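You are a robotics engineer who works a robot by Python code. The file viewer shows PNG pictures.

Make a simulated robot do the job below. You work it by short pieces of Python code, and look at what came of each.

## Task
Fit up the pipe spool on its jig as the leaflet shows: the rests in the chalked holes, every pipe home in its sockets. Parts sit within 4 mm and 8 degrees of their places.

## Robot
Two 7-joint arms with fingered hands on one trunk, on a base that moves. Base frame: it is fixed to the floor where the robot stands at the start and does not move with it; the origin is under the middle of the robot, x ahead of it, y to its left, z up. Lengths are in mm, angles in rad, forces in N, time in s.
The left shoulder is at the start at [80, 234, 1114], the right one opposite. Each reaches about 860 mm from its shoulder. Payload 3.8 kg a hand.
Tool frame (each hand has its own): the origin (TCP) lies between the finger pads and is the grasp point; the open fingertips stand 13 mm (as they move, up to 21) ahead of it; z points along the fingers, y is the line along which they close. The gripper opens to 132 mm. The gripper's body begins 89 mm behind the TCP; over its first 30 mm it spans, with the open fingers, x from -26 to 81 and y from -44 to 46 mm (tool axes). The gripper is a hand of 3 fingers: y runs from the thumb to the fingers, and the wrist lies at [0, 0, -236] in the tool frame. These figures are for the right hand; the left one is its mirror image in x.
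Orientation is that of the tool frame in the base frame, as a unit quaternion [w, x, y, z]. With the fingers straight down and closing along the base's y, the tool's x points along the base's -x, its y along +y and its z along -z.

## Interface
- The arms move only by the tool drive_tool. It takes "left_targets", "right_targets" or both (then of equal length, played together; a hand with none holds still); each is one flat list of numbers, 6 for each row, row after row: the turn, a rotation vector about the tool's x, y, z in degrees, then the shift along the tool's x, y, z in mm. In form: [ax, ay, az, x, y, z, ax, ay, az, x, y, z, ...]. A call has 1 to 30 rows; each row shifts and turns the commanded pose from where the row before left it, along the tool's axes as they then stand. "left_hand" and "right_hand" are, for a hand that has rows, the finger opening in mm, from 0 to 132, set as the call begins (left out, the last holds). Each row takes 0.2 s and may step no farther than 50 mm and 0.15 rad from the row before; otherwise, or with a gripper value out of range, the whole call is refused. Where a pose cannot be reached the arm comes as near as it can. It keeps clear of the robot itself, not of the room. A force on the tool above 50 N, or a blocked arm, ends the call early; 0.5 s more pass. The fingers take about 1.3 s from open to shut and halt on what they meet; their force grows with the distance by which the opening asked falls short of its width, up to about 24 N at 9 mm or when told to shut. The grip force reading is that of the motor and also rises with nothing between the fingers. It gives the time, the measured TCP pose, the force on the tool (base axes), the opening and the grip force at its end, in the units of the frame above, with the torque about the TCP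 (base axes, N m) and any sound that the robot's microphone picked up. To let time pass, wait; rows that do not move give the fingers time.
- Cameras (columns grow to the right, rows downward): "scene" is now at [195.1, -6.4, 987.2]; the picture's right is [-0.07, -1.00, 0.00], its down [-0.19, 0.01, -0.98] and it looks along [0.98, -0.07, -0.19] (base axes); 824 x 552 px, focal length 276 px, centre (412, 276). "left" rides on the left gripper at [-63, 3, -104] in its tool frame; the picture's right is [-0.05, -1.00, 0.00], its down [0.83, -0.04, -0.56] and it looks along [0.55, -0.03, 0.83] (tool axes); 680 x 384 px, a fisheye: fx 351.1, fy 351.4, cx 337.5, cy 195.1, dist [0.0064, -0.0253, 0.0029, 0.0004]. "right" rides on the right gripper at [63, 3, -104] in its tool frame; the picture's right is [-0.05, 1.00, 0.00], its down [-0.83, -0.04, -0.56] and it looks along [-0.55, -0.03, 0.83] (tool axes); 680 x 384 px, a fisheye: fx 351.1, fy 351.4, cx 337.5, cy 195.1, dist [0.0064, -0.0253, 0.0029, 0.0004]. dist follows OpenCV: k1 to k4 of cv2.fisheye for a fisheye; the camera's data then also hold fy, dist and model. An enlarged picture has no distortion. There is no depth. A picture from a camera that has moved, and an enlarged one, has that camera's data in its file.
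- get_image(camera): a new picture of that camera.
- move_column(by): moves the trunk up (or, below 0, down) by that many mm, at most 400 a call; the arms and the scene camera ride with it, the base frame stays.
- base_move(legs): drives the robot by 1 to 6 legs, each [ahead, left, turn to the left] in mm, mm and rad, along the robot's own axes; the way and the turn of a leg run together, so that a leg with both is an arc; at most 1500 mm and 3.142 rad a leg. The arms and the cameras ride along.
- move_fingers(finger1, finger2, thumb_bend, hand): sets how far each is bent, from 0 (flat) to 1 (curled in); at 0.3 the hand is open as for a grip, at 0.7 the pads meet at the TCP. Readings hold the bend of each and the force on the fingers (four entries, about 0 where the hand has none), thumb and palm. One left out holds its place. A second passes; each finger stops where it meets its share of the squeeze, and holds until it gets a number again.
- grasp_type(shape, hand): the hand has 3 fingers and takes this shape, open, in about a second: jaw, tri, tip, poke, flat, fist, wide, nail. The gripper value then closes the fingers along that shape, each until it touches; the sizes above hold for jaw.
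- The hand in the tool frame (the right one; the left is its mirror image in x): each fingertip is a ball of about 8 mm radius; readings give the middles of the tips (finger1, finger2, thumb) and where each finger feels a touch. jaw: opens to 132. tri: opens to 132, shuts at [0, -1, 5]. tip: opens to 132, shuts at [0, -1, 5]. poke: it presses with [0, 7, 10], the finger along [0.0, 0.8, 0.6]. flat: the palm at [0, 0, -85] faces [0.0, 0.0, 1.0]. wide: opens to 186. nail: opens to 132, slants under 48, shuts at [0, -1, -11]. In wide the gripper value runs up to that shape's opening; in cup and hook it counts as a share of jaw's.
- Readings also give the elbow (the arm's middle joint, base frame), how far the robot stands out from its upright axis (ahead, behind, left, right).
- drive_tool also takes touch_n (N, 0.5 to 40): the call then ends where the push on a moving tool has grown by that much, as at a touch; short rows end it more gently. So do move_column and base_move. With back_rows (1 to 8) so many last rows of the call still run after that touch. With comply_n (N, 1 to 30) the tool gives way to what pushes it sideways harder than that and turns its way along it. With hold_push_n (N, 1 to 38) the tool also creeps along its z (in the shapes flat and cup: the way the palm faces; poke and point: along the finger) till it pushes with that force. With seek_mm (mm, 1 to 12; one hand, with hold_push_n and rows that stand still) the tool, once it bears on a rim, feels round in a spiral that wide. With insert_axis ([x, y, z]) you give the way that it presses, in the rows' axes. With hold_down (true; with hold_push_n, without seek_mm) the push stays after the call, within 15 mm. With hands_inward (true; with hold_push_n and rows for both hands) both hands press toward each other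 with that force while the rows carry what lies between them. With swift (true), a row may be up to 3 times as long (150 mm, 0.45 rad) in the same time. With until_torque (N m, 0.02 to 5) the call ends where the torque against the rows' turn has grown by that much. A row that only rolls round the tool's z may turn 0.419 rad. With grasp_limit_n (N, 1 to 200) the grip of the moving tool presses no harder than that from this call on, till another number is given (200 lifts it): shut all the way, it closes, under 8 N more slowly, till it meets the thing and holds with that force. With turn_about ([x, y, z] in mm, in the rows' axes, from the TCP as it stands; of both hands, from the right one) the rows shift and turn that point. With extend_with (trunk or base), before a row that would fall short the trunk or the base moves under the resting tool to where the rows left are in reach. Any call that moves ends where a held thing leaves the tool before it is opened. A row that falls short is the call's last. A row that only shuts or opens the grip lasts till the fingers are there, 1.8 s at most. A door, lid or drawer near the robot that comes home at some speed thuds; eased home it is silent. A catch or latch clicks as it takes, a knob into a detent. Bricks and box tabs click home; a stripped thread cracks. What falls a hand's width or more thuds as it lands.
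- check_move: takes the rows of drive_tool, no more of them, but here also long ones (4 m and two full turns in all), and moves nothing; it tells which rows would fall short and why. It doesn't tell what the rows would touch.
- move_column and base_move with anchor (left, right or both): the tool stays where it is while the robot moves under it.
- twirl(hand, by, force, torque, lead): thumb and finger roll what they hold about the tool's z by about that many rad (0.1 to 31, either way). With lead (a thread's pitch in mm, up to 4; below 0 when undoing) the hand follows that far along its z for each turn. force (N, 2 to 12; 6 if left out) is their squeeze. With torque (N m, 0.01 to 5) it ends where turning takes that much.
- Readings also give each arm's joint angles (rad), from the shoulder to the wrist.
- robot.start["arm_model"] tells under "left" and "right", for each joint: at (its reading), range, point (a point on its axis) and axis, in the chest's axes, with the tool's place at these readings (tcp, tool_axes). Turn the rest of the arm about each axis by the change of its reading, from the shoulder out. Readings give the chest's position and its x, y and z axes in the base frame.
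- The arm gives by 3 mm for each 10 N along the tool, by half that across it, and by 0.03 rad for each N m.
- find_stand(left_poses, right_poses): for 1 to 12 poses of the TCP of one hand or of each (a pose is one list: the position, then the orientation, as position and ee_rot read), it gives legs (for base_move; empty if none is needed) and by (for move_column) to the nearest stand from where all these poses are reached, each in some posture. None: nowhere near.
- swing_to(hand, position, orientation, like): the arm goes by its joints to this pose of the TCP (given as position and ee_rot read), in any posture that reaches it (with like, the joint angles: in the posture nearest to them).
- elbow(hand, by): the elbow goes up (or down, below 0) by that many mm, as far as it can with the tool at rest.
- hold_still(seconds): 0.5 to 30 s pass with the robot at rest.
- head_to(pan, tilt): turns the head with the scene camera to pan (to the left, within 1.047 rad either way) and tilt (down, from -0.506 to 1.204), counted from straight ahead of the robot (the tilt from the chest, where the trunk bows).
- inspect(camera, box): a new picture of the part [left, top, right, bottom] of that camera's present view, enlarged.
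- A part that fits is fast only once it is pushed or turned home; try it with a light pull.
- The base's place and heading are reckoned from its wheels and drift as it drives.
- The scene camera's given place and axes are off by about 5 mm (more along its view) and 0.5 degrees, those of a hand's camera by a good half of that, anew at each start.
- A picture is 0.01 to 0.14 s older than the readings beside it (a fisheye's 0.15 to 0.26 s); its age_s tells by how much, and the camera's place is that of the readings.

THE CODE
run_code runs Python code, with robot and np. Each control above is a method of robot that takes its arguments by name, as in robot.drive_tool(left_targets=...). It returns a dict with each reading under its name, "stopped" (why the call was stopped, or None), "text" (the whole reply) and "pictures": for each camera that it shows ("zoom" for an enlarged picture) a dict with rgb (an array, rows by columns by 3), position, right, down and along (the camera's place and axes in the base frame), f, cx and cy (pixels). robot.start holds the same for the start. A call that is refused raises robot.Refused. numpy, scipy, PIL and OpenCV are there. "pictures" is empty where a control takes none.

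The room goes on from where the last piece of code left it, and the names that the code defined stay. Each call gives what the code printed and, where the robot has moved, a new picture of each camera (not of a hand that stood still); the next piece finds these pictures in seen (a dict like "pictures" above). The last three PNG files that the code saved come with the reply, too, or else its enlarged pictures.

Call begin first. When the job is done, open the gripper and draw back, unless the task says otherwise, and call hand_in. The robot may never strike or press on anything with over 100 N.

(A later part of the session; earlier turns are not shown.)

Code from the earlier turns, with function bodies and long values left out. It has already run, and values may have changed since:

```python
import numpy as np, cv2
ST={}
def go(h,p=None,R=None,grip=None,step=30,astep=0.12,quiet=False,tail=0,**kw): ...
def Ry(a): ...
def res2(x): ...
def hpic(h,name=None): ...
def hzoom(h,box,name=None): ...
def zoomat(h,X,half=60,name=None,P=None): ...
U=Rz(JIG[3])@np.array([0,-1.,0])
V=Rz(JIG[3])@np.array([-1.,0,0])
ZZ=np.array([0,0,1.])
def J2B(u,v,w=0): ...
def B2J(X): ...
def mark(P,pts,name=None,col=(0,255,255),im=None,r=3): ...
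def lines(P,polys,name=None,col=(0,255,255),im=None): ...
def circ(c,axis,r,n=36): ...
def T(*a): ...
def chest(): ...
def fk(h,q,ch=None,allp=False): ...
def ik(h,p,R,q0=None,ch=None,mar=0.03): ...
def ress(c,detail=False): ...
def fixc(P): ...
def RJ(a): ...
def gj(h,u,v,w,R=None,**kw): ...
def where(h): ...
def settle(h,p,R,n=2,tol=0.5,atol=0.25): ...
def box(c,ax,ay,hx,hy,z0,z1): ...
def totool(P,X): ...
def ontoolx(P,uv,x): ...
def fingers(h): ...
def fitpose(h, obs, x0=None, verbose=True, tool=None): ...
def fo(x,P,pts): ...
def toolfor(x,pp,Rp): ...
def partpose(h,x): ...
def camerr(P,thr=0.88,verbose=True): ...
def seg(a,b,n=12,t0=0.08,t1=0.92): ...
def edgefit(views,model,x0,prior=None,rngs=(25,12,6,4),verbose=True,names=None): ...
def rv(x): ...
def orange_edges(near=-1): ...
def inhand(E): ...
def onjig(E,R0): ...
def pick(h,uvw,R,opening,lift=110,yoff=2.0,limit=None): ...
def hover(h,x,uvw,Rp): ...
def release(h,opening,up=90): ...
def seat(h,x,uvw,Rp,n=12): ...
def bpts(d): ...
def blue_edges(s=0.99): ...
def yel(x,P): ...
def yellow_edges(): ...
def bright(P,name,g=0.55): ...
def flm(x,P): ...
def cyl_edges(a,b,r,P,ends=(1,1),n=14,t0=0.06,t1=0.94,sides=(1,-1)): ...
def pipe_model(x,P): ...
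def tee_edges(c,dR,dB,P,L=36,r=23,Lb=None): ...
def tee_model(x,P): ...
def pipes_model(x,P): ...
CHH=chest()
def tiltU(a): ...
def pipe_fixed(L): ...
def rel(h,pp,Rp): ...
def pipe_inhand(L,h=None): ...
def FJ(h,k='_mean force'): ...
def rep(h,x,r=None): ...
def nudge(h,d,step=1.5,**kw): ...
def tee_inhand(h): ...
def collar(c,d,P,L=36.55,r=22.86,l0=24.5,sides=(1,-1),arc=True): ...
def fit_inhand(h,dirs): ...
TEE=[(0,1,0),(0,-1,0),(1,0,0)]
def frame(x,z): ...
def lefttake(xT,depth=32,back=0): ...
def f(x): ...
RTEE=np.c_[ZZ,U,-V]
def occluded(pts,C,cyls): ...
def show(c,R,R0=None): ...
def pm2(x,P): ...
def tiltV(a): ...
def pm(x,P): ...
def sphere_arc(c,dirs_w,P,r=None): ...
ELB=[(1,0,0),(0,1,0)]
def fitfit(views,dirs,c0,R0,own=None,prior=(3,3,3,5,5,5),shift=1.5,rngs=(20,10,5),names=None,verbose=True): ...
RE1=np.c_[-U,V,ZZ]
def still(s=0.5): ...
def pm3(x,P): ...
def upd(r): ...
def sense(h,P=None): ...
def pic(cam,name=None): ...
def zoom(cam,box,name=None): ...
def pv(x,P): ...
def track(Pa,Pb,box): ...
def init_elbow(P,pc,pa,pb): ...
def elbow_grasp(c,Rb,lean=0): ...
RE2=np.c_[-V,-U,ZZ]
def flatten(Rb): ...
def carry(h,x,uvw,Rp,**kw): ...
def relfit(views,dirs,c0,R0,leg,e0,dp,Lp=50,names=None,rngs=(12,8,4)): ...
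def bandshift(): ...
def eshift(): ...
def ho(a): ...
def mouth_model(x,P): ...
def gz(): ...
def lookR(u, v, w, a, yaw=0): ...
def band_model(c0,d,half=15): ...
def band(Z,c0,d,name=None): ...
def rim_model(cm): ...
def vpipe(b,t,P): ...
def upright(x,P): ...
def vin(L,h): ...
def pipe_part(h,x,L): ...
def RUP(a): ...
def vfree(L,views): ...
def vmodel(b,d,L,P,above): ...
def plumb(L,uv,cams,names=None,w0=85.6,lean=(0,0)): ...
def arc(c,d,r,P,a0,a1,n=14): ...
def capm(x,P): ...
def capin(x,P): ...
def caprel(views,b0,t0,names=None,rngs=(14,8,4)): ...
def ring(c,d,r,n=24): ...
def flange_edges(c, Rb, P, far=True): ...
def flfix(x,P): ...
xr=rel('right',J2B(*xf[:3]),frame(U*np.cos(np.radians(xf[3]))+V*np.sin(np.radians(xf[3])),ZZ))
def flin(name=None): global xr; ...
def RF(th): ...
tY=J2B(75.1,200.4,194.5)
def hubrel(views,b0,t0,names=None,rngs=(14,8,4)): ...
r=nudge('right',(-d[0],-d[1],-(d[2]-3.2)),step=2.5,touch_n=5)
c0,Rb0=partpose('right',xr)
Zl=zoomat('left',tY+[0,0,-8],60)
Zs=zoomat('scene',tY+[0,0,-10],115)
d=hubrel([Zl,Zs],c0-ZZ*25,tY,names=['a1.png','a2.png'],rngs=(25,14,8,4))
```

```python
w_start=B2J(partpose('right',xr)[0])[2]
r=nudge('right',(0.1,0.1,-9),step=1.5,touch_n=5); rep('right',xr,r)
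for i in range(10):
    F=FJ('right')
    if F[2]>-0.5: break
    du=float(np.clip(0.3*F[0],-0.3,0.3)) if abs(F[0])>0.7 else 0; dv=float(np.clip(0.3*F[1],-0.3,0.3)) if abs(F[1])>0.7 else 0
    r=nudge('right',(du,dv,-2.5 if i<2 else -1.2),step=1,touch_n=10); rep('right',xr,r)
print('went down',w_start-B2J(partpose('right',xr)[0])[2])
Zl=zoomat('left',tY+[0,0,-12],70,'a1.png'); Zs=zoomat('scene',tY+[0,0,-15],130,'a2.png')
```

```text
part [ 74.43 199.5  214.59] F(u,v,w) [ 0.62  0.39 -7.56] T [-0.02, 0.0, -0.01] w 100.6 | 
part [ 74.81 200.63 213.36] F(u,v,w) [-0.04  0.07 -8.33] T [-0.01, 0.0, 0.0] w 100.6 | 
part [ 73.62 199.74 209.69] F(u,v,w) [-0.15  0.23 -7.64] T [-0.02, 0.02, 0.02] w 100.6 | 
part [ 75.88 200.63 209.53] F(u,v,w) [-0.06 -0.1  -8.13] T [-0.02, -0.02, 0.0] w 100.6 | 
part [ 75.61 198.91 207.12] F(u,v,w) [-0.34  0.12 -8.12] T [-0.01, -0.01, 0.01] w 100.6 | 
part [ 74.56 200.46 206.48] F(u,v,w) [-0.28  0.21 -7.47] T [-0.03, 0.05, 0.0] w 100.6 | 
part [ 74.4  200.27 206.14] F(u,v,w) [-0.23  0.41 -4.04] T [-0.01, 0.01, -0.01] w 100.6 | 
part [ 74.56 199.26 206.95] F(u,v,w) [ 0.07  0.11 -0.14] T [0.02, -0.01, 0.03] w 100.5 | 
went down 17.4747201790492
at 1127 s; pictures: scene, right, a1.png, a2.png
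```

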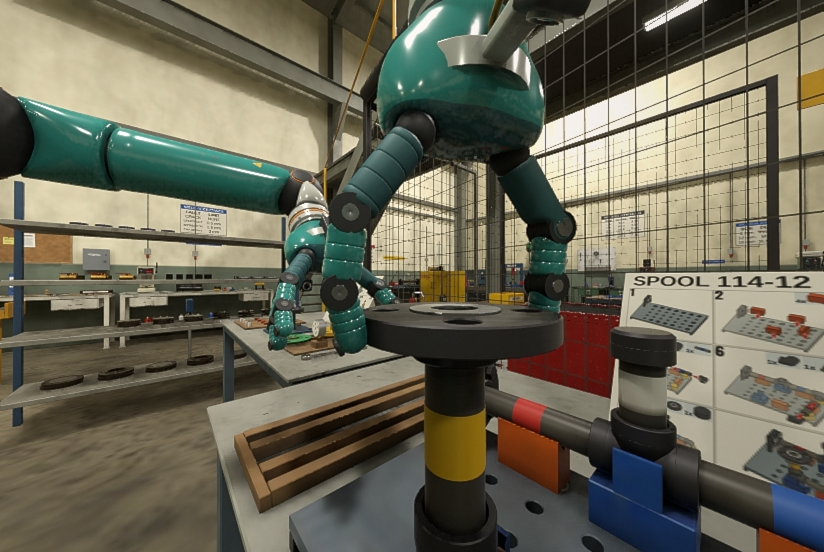

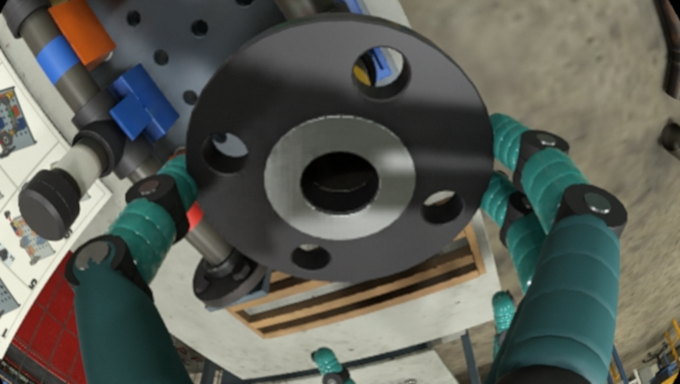

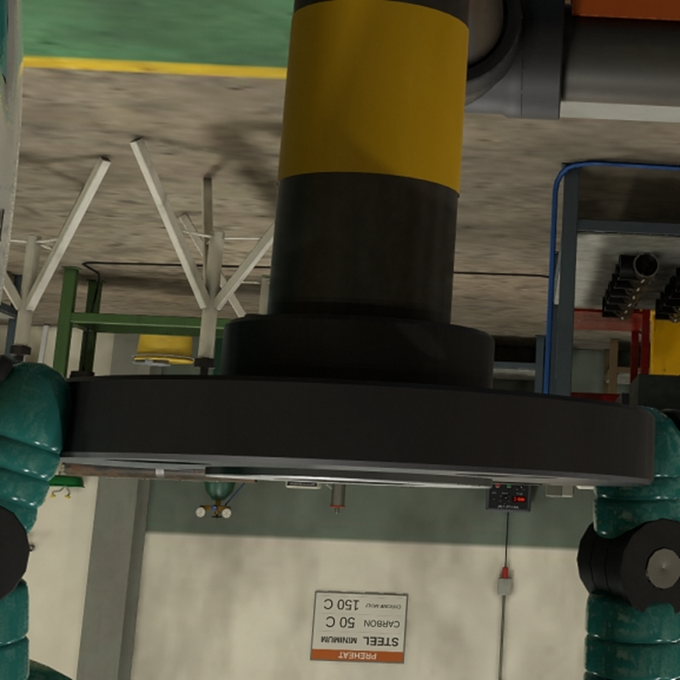

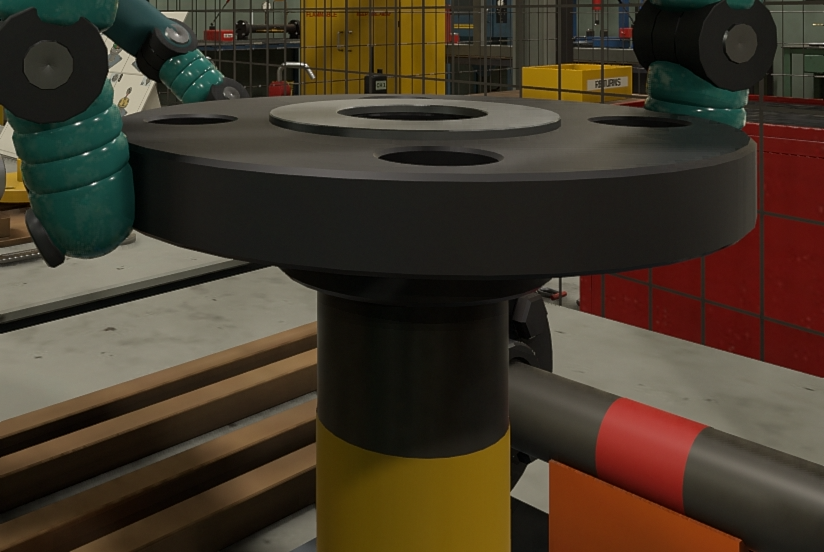

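```python
A0=zoomat('scene',tY+[0,0,-15],130)
upd(robot.move_fingers(finger1=0.345,finger2=0.345,thumb_bend=0.345,hand='right')); still(1.0); fingers('right'); print(FJ('right'))
A1=zoomat('scene',tY+[0,0,-15],130); print('flange shift px',track(A0,A1,[250,80,600,300]))
still(3.0)
A1=zoomat('scene',tY+[0,0,-15],130,'a2.png'); print('flange shift px',track(A0,A1,[250,80,600,300]))
Zl=zoomat('left',tY+[0,0,-12],90,'a1.png')
```

```text
bend [0.34, 0.34, 0.34] ff [0.0, 0.1, 0.0, 0.1, 0.0, 0.0] tips [[12.0, 67.0, 5.5], [-12.0, 66.5, 6.0], [0.0, -68.3, 4.3]]
[ 0.04 -0.    0.02]
flange shift px [0 0]
flange shift px [0 0]
at 1132 s; pictures: scene, right, a2.png, a1.png
```

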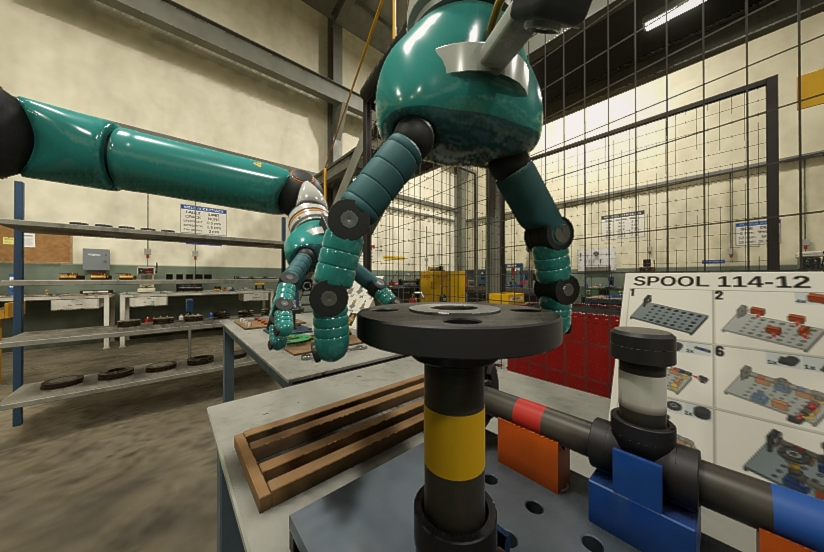

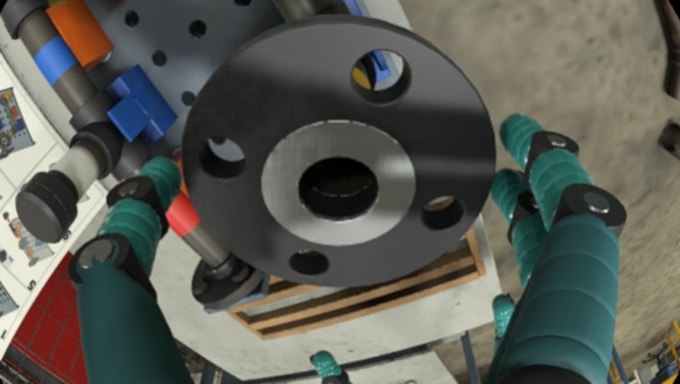

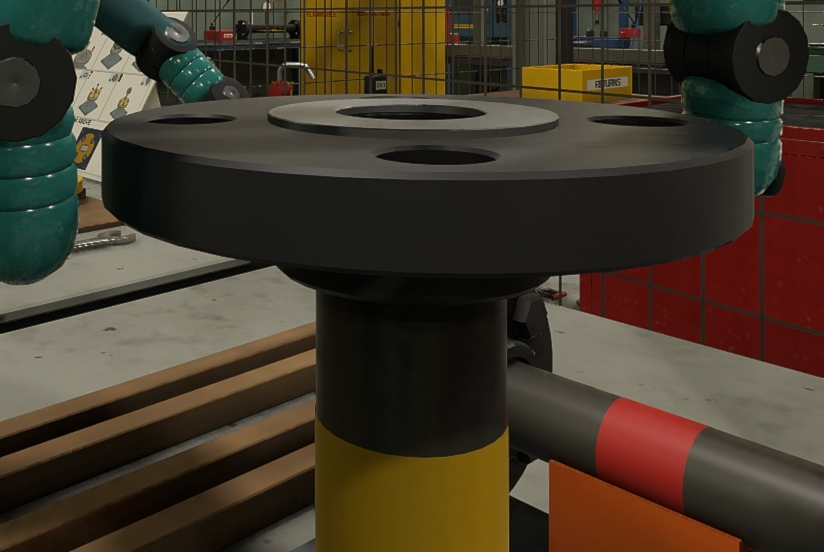

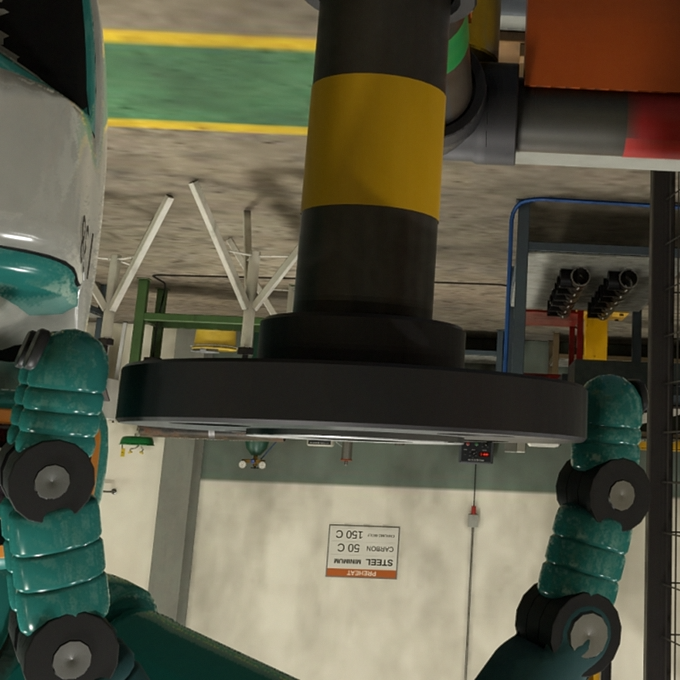

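```python
nudge('right',(0,0,30),step=6); nudge('right',(0,0,25),step=12); 
gj('right',110,195,270,RJ(70),quiet=True,step=15); still(0.5); where('right')
c0=J2B(75,200,207); Rb0=RF(-45); Z=zoomat('right',c0,130)
def m(x,P): return flange_edges(c0+x[:3],rv(x[3:6])@Rb0,P)
x=edgefit([Z],m,np.zeros(6),prior=[3,3,3,3,3,3],rngs=(20,14,8,4),names=['a1.png']); show(c0+x[:3],rv(x[3:6])@Rb0,Rb0)
A1=zoomat('scene',tY+[0,0,-15],130); print('flange shift px',track(A0,A1,[250,80,600,300]))
x=plumb(110,(75.3,200.3),[('left',80),('scene',150)],['a2.png','a3.png'],w0=85.0)
```

```text
right uvw [110.34 195.29 270.88] yaw 69.97 z [0.0005, -0.0071, -1.0]
fit [ 0.37  0.06  0.07  0.38 -0.15  0.12] n 110 med 0.44 in2px 0.95
uvw [ 74.9  199.64 207.07] turn about (u,v,w) [ 0.11 -0.4   0.12]
flange shift px [0 0]
foot [ 76.7  201.8   85.13] lean deg to +u,+v [-0.43 -0.07] top at [ 75.87 201.65] shifts [ 0.2  -5.39 -0.33 -0.39  0.07  0.35]
at 1136 s; pictures: scene, right, a1.png, a2.png, a3.png
```

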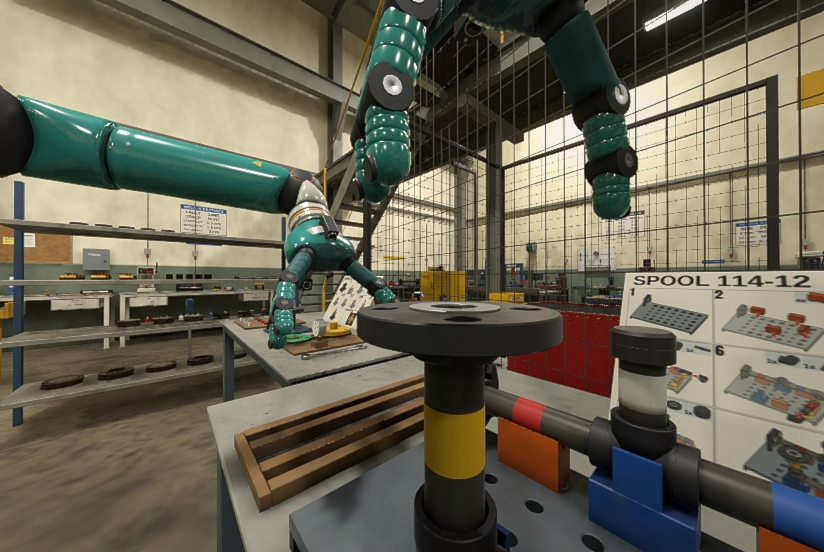

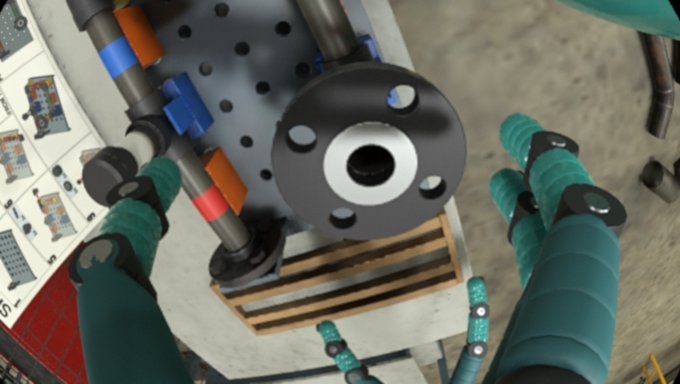

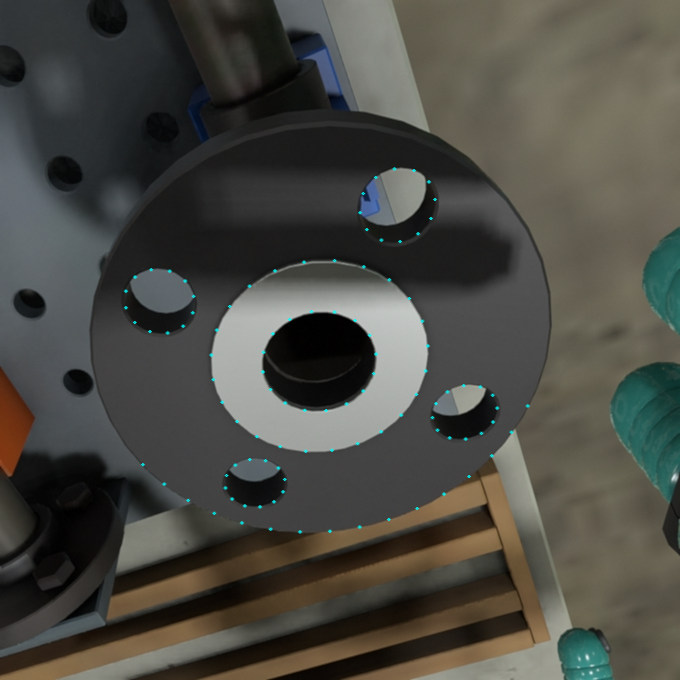

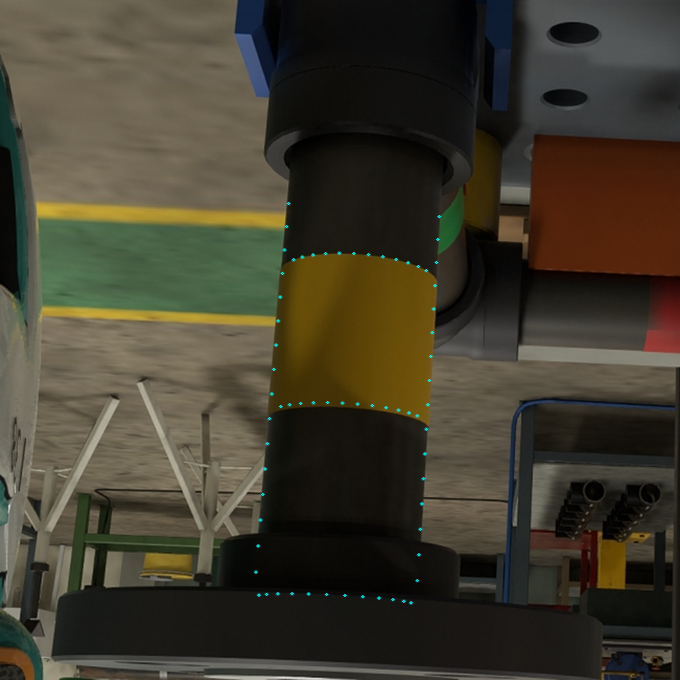

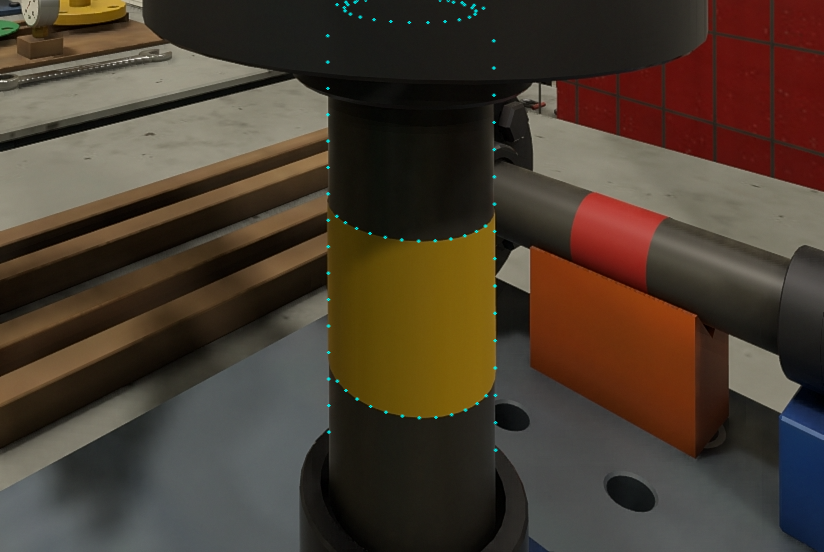

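```python
gj('right',260,130,270,RJ(80),quiet=True,grip=132)
p,R=lookR(310,100,310,16,90); go('right',p,R,quiet=True); still(0.5); where('right')
def holes_check(h,uvs):
    out=[]
    for uv in uvs:
        Z=zoomat(h,J2B(uv[0],uv[1],0),30)
        def m(x,P): return [ring(J2B(uv[0]+x[0],uv[1]+x[1],0),ZZ,x[2],20)]
        x=edgefit([Z],m,np.array([0,0,8.5]),prior=[3,3,2],rngs=(30,14,6),verbose=False); out.append(x)
    print('holes off by',np.round(out,1).tolist()); return np.mean(out,0)
Z1=zoomat('right',J2B(295,5,62),55); Z2=zoomat('right',J2B(300,100,62),55); Z3=zoomat('right',J2B(295,193,62),55)
b=band(Z2,J2B(300,99,61.8),V,'a2.png')
c1,R1=fitfit([Z1],ELB,J2B(300,-1,61.8),RE1,own=0,prior=(3,3,0.05,3,3,3),names=['a1.png'],rngs=(14,8,4)); show(c1,R1,RE1)
c2,R2=fitfit([Z3],ELB,J2B(301,198,61.8),RE2,own=0,prior=(3,3,0.05,3,3,3),names=['a3.png'],rngs=(14,8,4)); show(c2,R2,RE2)
print('band to elbow1',(b-c1)@V,'to elbow2',(c2-b)@V)
holes_check('right',[(200,50),(200,100),(200,150)])
```

```text
right uvw [279.01  97.7  194.28] yaw 90.02 z [-0.0277, -0.2792, -0.9598]
band [298.94  98.41  61.8 ] half 16.009995792915138
fit [ 0.63  0.77  0.04 -0.49  3.01  0.51  0.    0.    0.  ] n 61 med 0.22 in2px 0.97
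uvw [299.17  -1.55  61.84] turn about (u,v,w) [-2.94  0.79  0.51]
fit [-0.78  0.94  0.05 -2.27 -3.62  1.28  0.    0.    0.  ] n 61 med 0.45 in2px 0.82
uvw [300.14 198.87  61.85] turn about (u,v,w) [3.83 1.9  1.28]
band to elbow1 99.96215073325035 to elbow2 100.46106952070022
holes off by [[-0.6, 0.3, 8.0], [-0.7, 0.1, 8.0], [-0.7, -0.0, 8.0]]
at 1139 s; pictures: scene, right, a2.png, a1.png, a3.png
```

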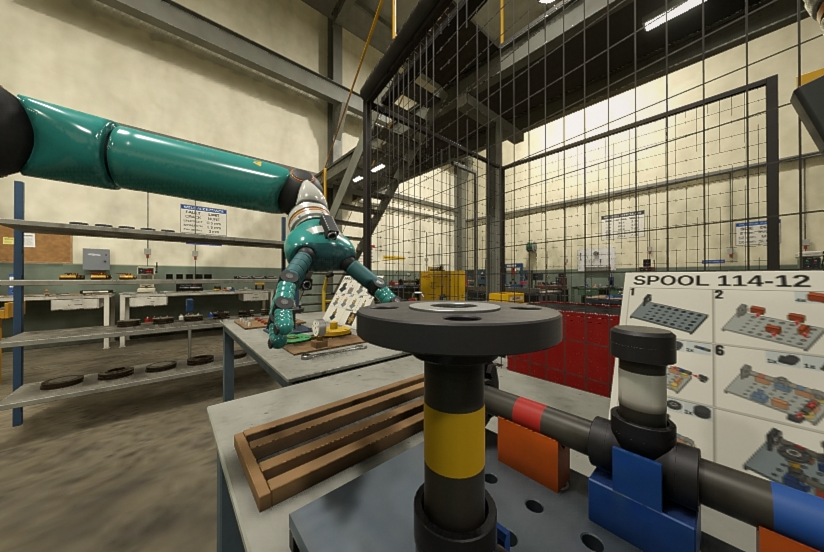

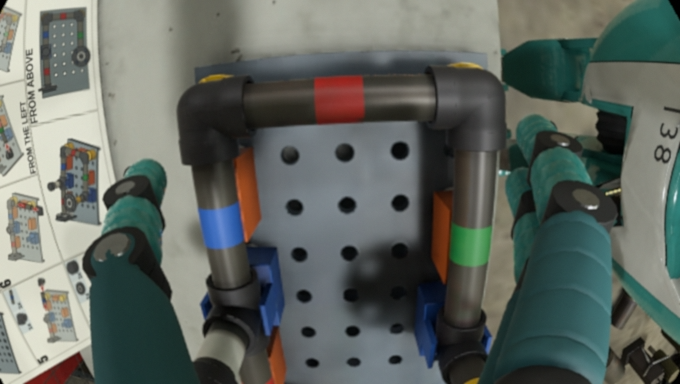

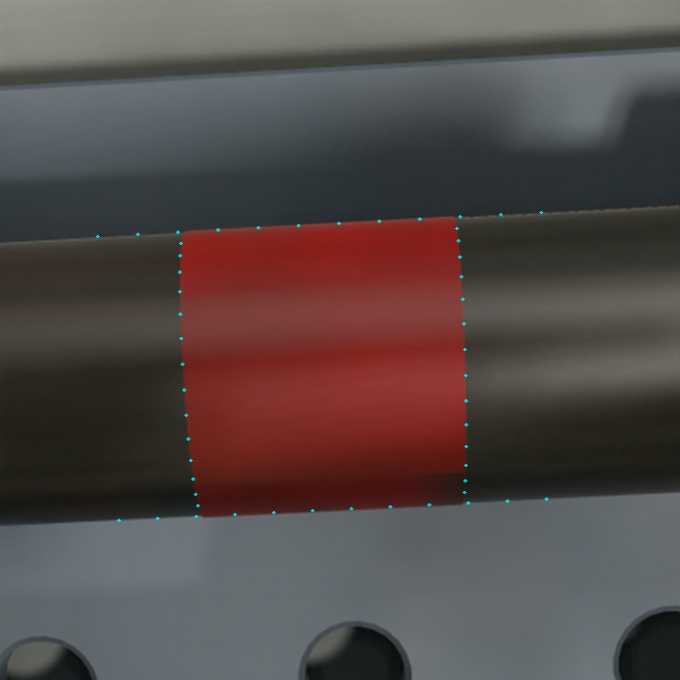

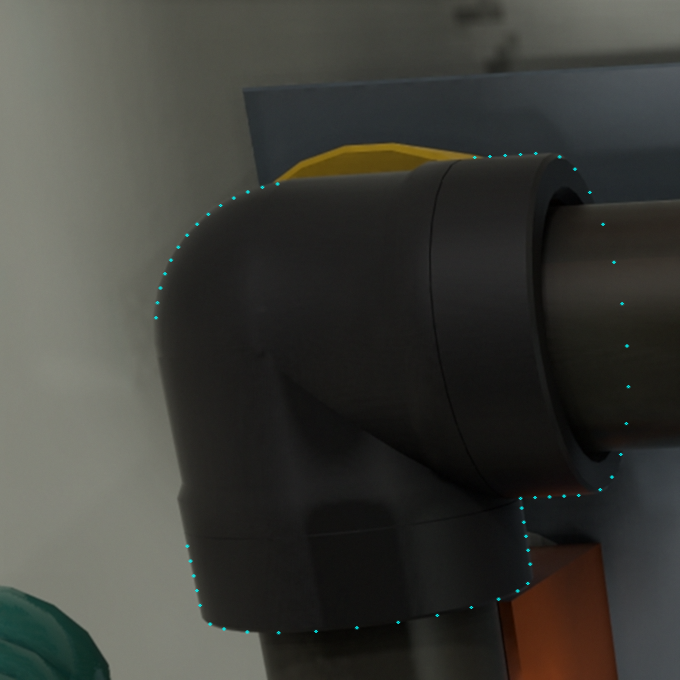

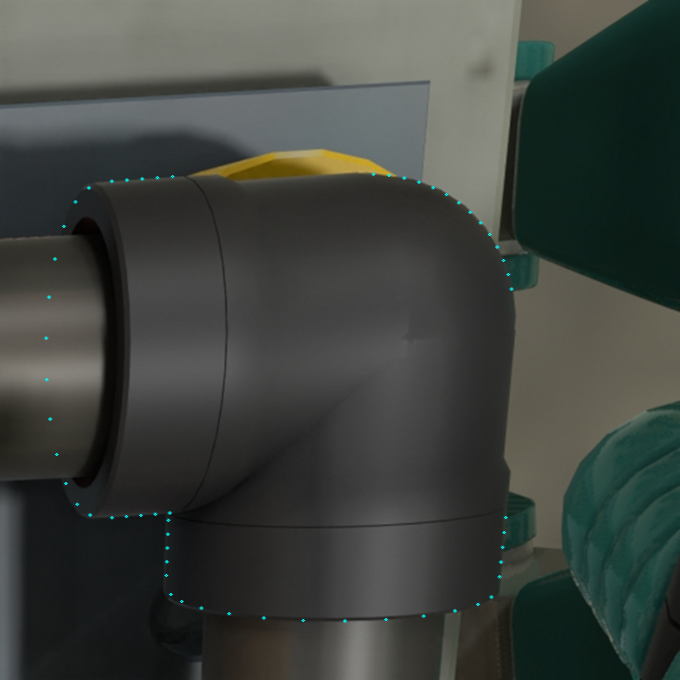

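```python
gj('right',260,60,240,RJ(40),quiet=True)
gj('right',215,15,235,RJ(0),quiet=True); still(0.5)
Z1=zoomat('right',J2B(125,0,62),55); Z2=zoomat('right',J2B(212.5,0,62),50); Z3=zoomat('right',J2B(295,5,62),50)
b=band(Z2,J2B(212.5,0,61.8),U)
cT2,RT2=fitfit([Z1],TEE,J2B(125,0,61.8),RTEE,own=0,prior=(3,3,0.05,1,1,1),names=['a1.png'],rngs=(14,8,4)); show(cT2,RT2,RTEE)
c1,R1=fitfit([Z3],ELB,J2B(300,-1,61.8),RE1,own=0,prior=(3,3,0.05,2,2,2),rngs=(14,8,4)); show(c1,R1,RE1)
print('band to tee',(b-cT2)@U,'to elbow1',(c1-b)@U)
holes_check('right',[(200,50),(250,50)])
gj('left',-120,100,260,RJ(100),quiet=True); gj('left',0,0,235,RJ(180),quiet=True); still(0.5)
Z1=zoomat('left',J2B(125,0,62),55); Z2=zoomat('left',J2B(25,0,62),55); Z3=zoomat('left',J2B(-45,0,62),70,'a3.png')
b=band(Z2,J2B(25,0,61.8),U,'a2.png')
cT2,RT2=fitfit([Z1],TEE,J2B(125,0,61.8),RTEE,own=0,prior=(3,3,0.05,1,1,1),rngs=(14,8,4)); show(cT2,RT2,RTEE)
print('band to tee',(cT2-b)@U)
```

```text
band [212.2   -1.25  61.8 ] half 16.005111448053544
fit [ 1.31  0.35  0.03  1.72 -1.46  0.47  0.    0.    0.  ] n 53 med 0.26 in2px 0.83
uvw [124.52  -1.27  61.83] turn about (u,v,w) [ 1.28 -1.86  0.47]
fit [ 1.72  0.12  0.06 -5.13  0.26 -0.33  0.    0.    0.  ] n 59 med 0.47 in2px 0.92
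uvw [299.71  -2.7   61.86] turn about (u,v,w) [ 0.25  5.13 -0.33]
band to tee 87.6764392567607 to elbow1 87.51143871845281
holes off by [[-0.2, -0.6, 7.5], [-1.8, -0.5, 7.6]]
band [25.16 -1.17 61.81] half 16.05565689766661
fit [ 1.77 -0.32  0.03 -1.9  -0.73 -0.15  0.    0.    0.  ] n 56 med 0.24 in2px 0.93
uvw [125.14  -1.79  61.83] turn about (u,v,w) [ 0.92  1.82 -0.15]
band to tee 99.98326097798495
at 1149 s; pictures: scene, right, left, a1.png, a3.png, a2.png
```

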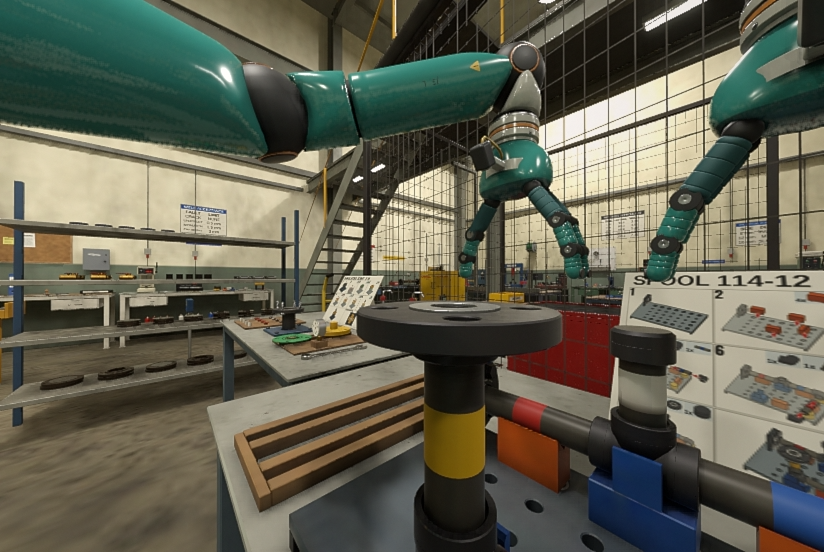

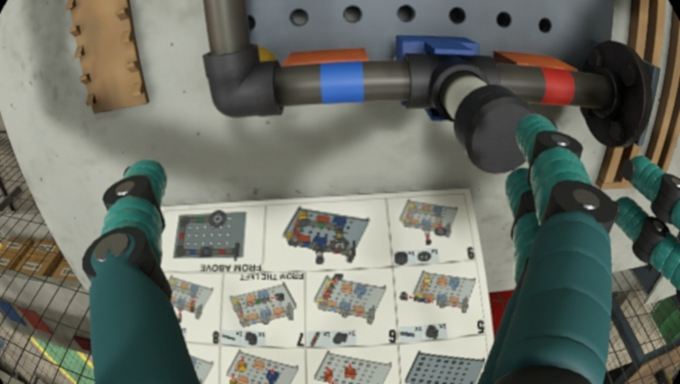

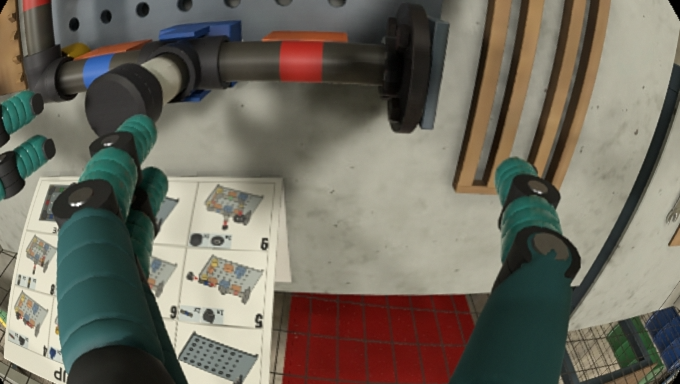

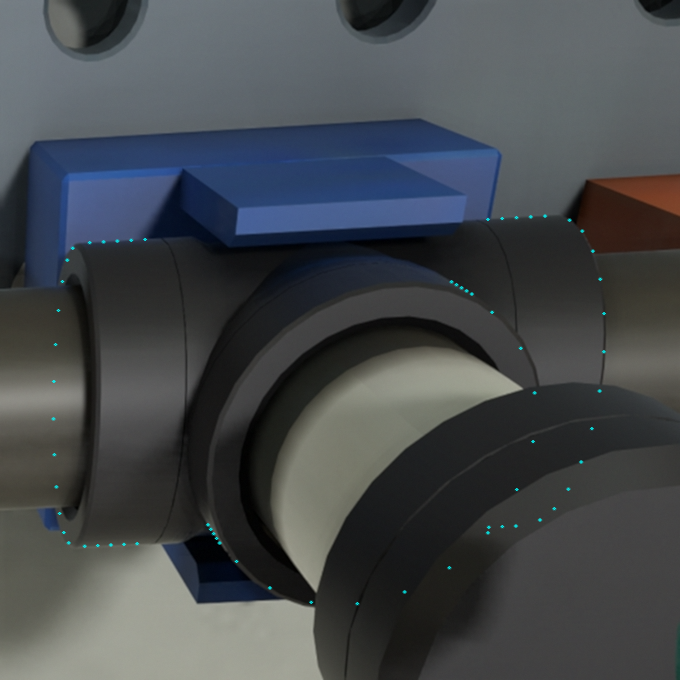

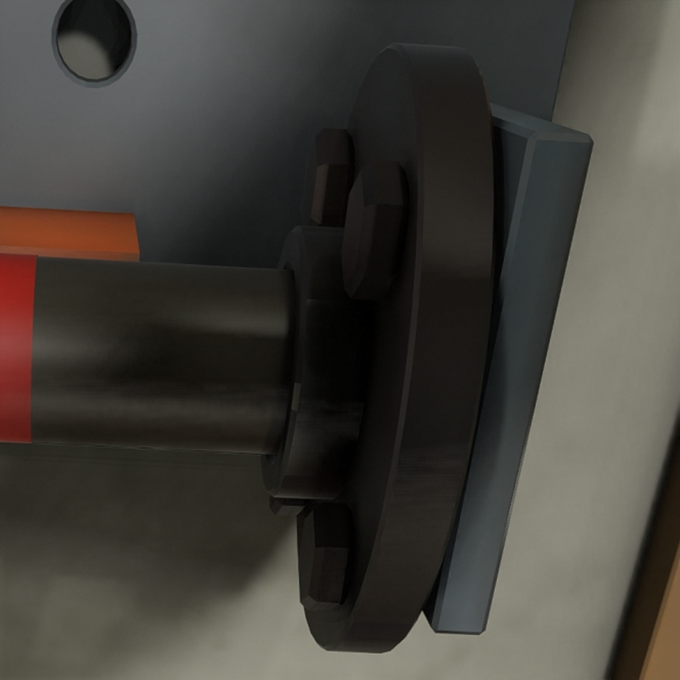

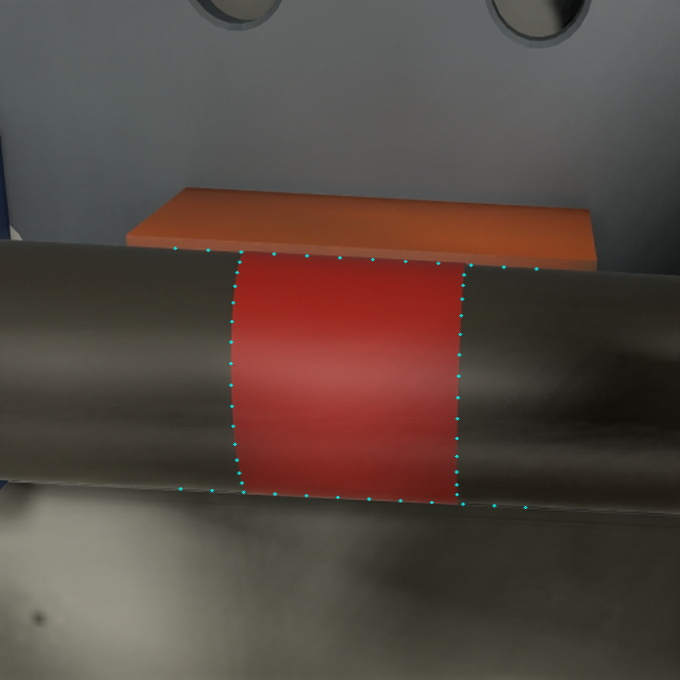

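```python
Z3=zoomat('left',J2B(-20,0,62),75)
def m(x,P):
    c=J2B(x[0],-1.2+x[1],61.8); bb=J2B(x[2],-1.2+x[1],61.8)
    return [arc(c-U*0.8,U,24.6,P,-1.3,1.3,18),arc(bb,U,16.8,P,-1.1,1.1,12)]+cyl_edges(bb-U*40,bb,16.7,P,ends=(0,0),n=10)
x=edgefit([Z3],m,np.array([-38.5,0,9.1]),prior=[3,2,2],rngs=(14,8,4),names=['a1.png']); print('hub mouth u',x[0],'band edge',x[2],'pipe depth in the hub',76.25-16-(x[2]-x[0]))
gj('left',-120,60,280,RJ(130),quiet=True); gj('left',-260,160,260,RJ(60),quiet=True,grip=120); where('left')
gj('right',330,60,260,RJ(0),quiet=True); gj('right',520,160,240,RJ(-10),quiet=True,grip=120); where('right')
A1=zoomat('scene',tY+[0,0,-15],130); print('flange shift px',track(A0,A1,[250,80,600,300]))
still(20)
A2=zoomat('scene',tY+[0,0,-15],130,'a2.png'); print('flange shift px after 20 s',track(A1,A2,[250,80,600,300]))
upd(robot.head_to(pan=0.2,tilt=0.3)); still(0.5); print(FJ('left'),FJ('right'))
```

```text
fit [-37.42   0.18   9.06] n 52 med 0.31 in2px 0.94
hub mouth u -37.4173394018536 band edge 9.056768518914467 pipe depth in the hub 13.77589207923193
left uvw [-259.86  158.73  261.06] yaw 59.83 z [0.0018, 0.0009, -1.0]
right uvw [518.56 162.01 239.76] yaw -10.14 z [-0.0037, 0.0025, -1.0]
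flange shift px [ 0 -1]
flange shift px after 20 s [0 0]
[ 0.33 -0.28  0.28] [ 0.03  0.26 -0.02]
at 1179 s; pictures: scene, right, left, a1.png, a2.png
```

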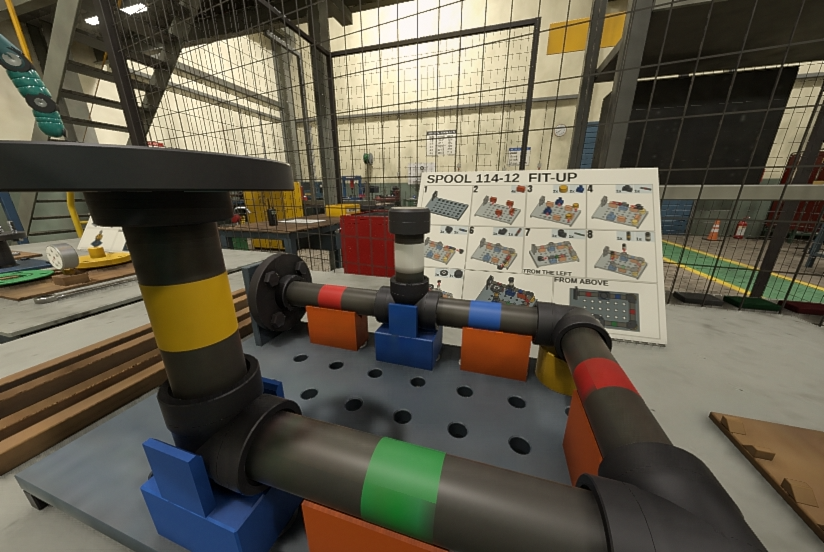

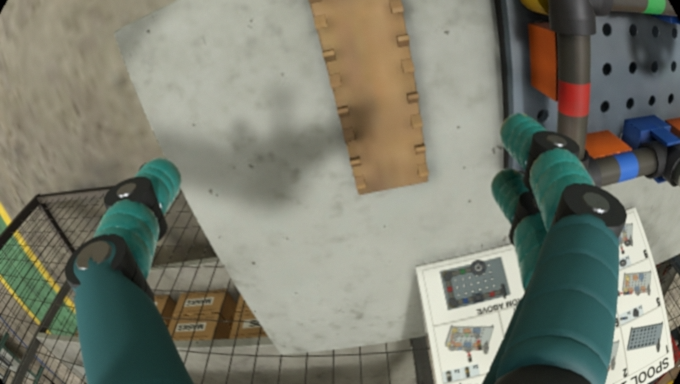

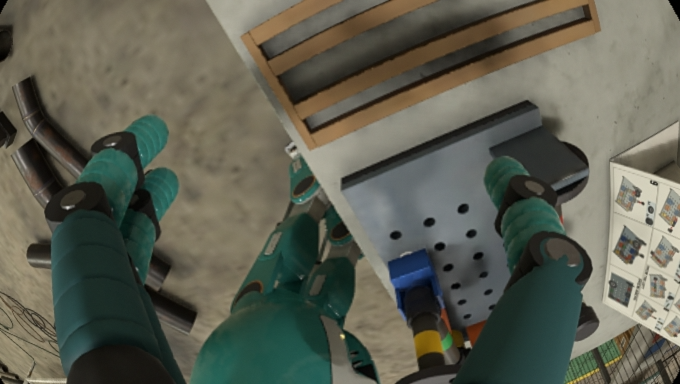

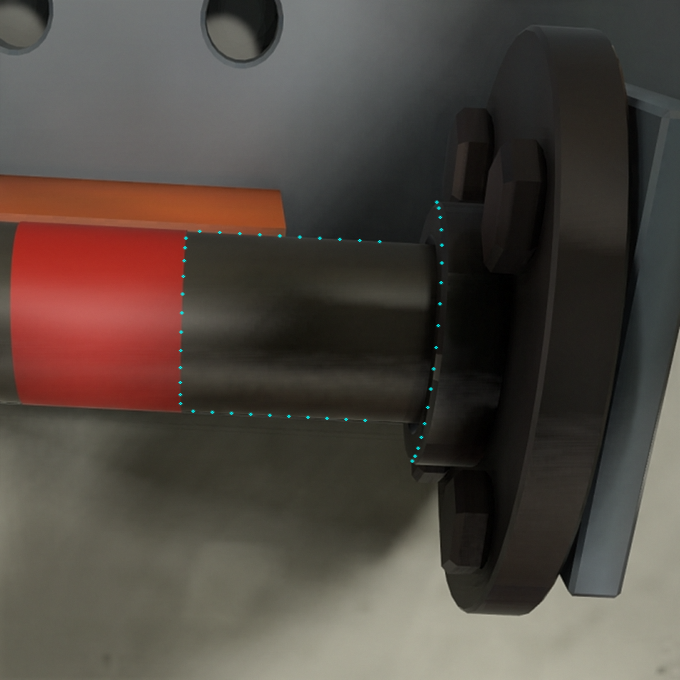

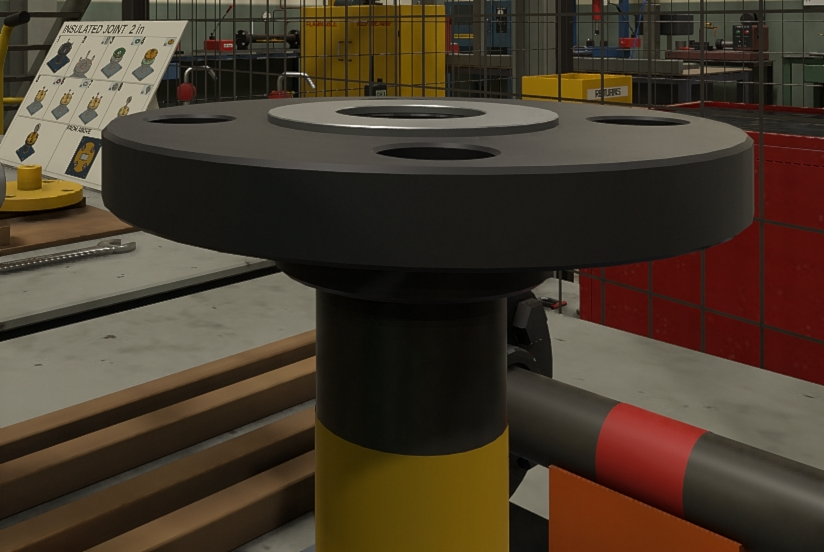

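Request:
hand_in()

```text
Handed in.
```

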